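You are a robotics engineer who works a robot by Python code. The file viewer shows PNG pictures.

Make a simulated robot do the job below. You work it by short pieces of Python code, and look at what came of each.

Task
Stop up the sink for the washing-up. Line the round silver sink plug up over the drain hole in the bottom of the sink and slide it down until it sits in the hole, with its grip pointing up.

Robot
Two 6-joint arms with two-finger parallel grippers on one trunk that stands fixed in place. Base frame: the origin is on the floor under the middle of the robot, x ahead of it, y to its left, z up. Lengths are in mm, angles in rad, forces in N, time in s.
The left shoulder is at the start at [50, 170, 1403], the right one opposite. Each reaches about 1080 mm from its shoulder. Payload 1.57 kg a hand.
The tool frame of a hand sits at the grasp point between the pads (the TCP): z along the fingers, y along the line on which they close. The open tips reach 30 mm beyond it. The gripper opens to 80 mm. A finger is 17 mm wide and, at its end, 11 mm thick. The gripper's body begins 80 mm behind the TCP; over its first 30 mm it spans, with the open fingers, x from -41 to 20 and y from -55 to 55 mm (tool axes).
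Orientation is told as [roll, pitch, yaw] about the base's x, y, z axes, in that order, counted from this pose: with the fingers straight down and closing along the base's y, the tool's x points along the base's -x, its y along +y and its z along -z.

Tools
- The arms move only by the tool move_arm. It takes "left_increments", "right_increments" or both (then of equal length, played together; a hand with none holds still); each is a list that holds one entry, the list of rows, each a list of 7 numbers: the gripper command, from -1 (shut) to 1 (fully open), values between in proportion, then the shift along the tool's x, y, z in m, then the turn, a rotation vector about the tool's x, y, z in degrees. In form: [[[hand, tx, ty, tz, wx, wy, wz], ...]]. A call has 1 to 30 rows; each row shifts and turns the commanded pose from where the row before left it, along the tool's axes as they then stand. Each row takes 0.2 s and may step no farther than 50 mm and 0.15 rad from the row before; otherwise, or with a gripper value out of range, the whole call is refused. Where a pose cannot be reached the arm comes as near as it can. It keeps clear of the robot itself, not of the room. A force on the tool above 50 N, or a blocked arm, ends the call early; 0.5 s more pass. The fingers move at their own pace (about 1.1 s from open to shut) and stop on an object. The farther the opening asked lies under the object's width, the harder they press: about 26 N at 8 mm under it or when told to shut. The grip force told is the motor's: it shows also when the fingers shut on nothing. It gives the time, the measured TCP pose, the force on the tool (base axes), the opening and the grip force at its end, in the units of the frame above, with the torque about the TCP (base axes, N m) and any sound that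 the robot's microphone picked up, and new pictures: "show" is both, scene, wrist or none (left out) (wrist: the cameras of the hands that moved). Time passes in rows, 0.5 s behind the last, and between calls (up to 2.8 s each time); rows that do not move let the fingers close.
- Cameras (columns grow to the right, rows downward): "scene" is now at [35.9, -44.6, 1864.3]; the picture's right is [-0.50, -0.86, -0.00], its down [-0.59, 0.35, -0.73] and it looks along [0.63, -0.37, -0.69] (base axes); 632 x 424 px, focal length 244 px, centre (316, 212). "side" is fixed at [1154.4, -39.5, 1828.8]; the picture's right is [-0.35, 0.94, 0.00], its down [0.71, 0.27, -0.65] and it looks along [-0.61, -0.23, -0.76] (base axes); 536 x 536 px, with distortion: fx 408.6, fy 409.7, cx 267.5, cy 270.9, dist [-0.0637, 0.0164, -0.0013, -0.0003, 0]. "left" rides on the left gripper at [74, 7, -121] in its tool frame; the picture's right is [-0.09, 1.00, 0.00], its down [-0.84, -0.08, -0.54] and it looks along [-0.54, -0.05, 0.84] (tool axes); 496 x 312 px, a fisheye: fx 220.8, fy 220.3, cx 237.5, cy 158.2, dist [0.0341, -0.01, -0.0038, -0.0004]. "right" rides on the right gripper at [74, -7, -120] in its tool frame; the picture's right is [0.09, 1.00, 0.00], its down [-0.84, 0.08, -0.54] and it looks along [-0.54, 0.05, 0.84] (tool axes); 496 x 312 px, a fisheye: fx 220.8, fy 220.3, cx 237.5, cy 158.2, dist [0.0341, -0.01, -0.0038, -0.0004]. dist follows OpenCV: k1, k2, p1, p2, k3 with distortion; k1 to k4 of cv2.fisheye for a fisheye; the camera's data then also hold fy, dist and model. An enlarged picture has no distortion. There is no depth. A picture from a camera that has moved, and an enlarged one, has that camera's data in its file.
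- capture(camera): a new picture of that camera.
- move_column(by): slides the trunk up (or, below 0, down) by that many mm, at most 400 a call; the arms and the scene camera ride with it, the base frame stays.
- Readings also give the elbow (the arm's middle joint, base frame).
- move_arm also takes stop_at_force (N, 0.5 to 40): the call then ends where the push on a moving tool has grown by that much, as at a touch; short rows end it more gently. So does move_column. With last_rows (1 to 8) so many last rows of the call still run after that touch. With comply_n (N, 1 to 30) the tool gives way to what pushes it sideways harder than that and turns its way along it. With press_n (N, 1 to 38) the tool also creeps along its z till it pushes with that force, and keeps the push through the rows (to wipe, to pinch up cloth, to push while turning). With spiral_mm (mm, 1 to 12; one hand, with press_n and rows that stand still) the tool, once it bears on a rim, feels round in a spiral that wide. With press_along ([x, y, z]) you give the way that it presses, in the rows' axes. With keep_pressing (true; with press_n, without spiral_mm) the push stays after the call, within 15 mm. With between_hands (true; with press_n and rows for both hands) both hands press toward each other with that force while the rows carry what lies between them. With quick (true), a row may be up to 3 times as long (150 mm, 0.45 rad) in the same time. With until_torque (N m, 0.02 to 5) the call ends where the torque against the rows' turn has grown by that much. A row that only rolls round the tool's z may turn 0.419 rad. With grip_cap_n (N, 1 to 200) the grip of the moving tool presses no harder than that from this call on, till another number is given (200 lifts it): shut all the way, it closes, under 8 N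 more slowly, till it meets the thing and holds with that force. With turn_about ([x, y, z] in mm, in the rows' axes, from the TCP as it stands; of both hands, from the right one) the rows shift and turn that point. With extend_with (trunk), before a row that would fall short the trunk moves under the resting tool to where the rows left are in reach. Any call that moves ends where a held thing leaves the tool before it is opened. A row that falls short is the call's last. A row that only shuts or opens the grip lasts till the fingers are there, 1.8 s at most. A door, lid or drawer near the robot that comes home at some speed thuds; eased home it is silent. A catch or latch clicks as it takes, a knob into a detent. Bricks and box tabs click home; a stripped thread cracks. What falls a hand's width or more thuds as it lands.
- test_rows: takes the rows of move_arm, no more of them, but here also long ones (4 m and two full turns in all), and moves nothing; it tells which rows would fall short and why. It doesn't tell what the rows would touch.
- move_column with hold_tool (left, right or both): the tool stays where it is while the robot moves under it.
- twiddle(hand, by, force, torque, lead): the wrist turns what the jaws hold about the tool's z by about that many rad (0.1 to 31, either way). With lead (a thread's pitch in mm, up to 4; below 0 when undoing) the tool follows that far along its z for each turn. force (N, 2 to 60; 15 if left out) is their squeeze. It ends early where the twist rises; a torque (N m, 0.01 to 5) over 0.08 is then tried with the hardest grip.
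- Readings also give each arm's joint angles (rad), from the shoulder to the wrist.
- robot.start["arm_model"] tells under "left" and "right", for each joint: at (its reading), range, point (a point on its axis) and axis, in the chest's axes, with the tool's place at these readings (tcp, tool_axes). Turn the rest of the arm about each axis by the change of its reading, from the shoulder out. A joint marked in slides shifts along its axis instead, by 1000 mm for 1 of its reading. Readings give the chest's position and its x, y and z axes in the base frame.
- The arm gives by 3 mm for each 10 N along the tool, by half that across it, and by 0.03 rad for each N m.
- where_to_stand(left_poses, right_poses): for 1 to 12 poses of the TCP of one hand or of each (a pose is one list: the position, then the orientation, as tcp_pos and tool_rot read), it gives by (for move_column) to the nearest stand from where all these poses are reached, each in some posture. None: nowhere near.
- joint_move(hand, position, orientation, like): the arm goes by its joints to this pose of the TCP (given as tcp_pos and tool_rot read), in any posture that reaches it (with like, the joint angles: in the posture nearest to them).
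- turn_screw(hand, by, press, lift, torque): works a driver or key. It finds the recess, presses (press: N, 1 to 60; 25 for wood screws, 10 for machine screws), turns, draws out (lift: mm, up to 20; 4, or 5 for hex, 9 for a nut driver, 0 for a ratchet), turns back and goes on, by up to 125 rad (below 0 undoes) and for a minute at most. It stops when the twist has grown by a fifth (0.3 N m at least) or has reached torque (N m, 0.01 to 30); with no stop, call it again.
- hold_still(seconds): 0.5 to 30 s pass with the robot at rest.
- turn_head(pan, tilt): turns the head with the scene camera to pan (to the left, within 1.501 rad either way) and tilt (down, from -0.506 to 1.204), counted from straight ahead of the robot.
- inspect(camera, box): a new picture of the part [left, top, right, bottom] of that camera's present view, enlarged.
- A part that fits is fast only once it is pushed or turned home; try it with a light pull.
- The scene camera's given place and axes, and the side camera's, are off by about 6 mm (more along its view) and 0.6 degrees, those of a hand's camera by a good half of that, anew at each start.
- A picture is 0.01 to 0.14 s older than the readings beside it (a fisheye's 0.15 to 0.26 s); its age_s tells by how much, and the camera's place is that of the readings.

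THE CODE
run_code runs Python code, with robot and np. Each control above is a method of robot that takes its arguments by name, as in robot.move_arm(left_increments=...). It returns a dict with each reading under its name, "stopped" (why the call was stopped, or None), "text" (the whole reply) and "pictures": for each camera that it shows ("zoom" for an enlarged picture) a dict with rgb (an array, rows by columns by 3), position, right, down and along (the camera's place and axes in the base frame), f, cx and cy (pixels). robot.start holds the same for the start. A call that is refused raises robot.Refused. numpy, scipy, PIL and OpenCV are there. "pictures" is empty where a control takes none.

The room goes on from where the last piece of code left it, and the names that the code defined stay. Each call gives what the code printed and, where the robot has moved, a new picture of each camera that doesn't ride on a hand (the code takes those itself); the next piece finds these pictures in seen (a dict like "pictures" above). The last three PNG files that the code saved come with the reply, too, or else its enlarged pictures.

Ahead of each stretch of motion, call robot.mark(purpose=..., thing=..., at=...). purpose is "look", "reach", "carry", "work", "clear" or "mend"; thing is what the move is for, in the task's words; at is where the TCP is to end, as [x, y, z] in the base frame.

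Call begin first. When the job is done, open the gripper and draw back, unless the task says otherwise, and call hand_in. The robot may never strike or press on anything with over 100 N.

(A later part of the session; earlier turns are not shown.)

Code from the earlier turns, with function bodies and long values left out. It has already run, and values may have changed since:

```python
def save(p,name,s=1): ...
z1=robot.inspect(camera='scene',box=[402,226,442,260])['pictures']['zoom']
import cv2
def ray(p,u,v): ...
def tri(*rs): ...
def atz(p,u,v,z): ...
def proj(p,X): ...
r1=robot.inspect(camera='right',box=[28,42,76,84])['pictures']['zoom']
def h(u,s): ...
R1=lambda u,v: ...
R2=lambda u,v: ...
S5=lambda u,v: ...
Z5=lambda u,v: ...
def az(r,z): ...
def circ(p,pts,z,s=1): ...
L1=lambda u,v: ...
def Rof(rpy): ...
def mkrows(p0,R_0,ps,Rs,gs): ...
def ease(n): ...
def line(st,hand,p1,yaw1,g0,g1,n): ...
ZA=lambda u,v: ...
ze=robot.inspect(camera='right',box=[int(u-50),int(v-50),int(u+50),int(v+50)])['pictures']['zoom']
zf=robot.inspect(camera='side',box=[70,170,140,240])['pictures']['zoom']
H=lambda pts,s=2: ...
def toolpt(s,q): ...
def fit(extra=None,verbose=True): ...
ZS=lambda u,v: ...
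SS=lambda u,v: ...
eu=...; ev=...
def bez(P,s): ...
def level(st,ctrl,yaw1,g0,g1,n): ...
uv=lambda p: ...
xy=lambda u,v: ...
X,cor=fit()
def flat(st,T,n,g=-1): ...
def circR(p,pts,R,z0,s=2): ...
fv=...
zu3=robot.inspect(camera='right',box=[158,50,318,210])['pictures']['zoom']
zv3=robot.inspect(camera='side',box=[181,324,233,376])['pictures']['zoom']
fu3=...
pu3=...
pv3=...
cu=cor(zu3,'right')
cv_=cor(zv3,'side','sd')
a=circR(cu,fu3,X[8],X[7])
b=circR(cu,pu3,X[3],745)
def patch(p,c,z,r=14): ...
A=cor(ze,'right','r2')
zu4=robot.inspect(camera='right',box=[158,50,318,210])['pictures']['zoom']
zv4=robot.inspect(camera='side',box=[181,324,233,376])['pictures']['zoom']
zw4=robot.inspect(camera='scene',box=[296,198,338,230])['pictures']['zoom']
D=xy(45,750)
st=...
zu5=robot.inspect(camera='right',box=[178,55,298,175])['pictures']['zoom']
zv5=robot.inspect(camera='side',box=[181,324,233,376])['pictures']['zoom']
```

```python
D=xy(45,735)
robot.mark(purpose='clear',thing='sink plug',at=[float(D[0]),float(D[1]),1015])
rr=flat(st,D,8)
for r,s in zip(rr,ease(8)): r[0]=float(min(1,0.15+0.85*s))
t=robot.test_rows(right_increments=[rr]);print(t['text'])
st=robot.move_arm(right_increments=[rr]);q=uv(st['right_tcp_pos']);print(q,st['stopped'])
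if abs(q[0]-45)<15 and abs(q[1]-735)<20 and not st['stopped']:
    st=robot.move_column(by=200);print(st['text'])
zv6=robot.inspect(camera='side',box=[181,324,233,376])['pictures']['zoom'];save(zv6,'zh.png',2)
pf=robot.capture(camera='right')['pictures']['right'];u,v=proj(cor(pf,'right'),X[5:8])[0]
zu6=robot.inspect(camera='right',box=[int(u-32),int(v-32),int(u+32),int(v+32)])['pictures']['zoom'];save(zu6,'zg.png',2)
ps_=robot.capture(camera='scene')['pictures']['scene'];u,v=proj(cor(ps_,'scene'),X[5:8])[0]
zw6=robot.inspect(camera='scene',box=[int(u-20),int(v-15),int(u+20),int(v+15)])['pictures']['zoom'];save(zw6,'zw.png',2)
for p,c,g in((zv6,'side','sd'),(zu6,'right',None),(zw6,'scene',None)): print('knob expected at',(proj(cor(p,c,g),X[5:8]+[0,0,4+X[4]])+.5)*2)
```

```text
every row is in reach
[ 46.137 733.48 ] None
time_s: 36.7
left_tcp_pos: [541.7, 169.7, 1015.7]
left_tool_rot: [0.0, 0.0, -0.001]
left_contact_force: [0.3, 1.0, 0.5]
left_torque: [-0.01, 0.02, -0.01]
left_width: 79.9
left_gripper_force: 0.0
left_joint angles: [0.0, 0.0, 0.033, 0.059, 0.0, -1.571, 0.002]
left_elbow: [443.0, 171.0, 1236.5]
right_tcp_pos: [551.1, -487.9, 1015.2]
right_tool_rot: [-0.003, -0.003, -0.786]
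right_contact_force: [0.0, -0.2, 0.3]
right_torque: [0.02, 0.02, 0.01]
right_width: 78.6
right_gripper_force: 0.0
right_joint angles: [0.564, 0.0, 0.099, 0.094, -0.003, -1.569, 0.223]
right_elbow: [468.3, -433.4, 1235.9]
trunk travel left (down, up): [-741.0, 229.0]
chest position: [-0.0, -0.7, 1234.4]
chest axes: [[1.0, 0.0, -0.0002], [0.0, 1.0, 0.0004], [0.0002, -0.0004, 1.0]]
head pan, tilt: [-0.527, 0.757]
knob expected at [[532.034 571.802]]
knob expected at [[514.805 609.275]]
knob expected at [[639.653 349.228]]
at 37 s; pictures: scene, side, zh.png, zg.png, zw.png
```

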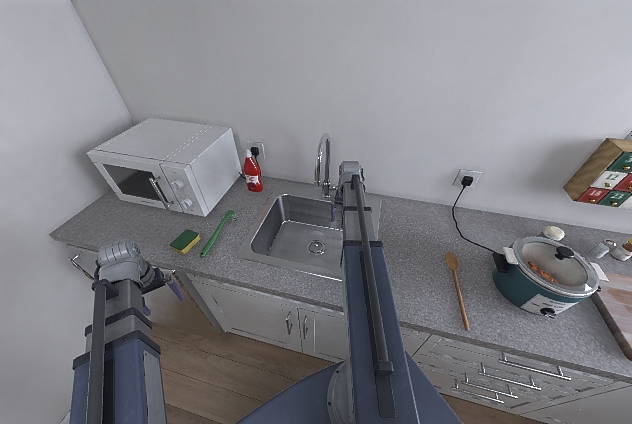

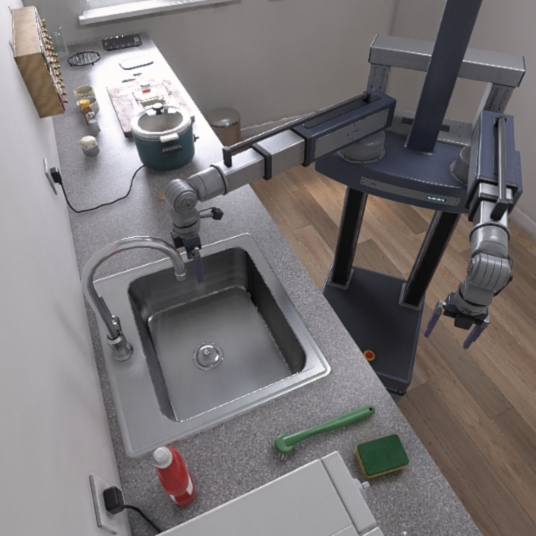

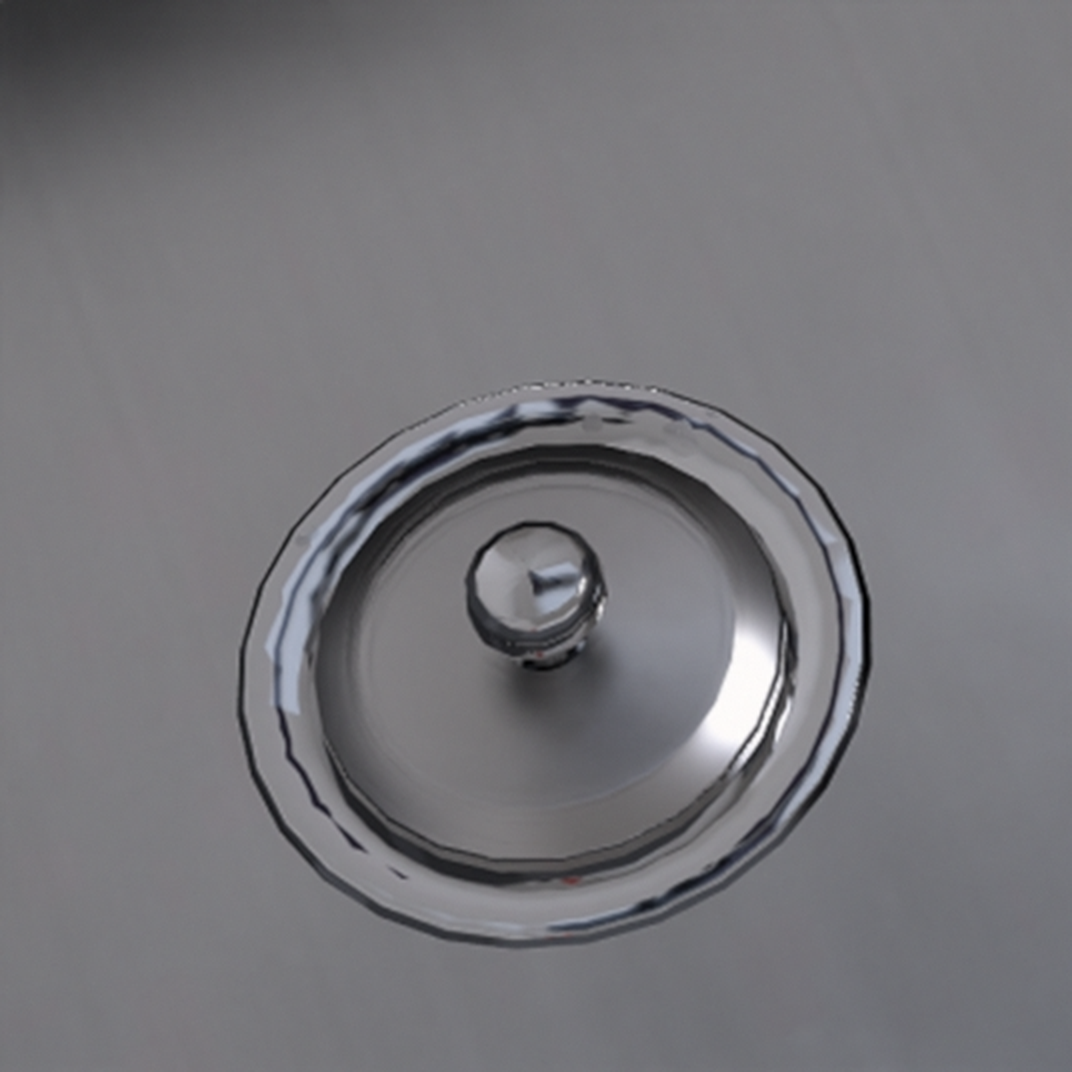

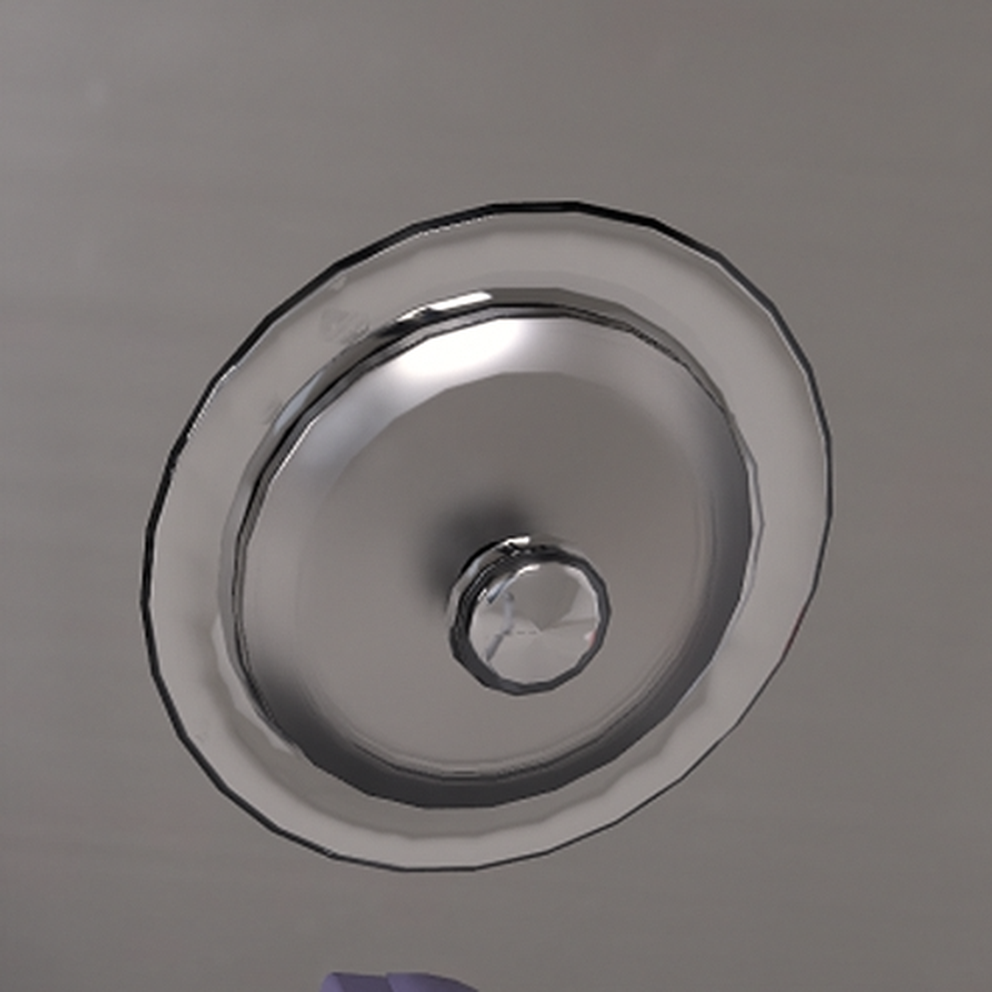

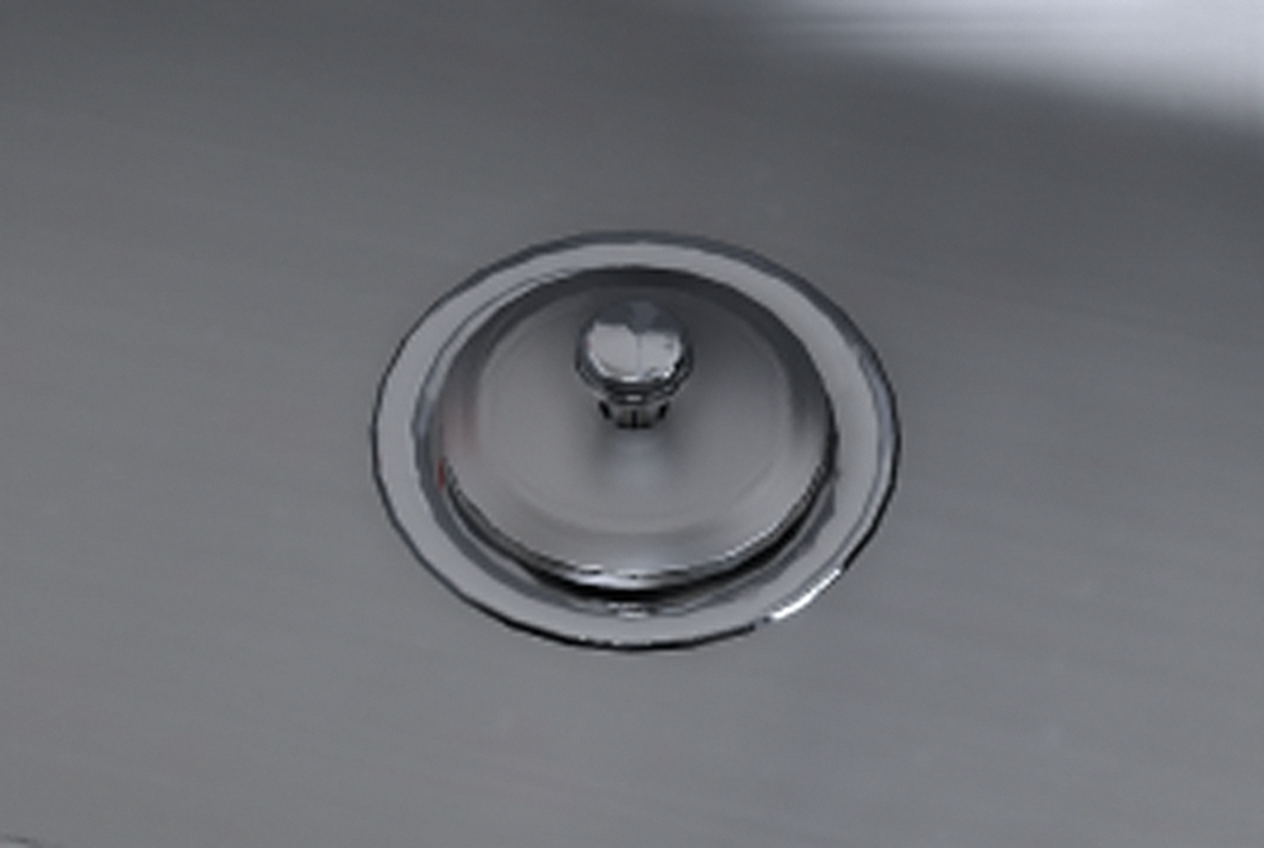

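Request:
hand_in()

```text
Handed in.
```

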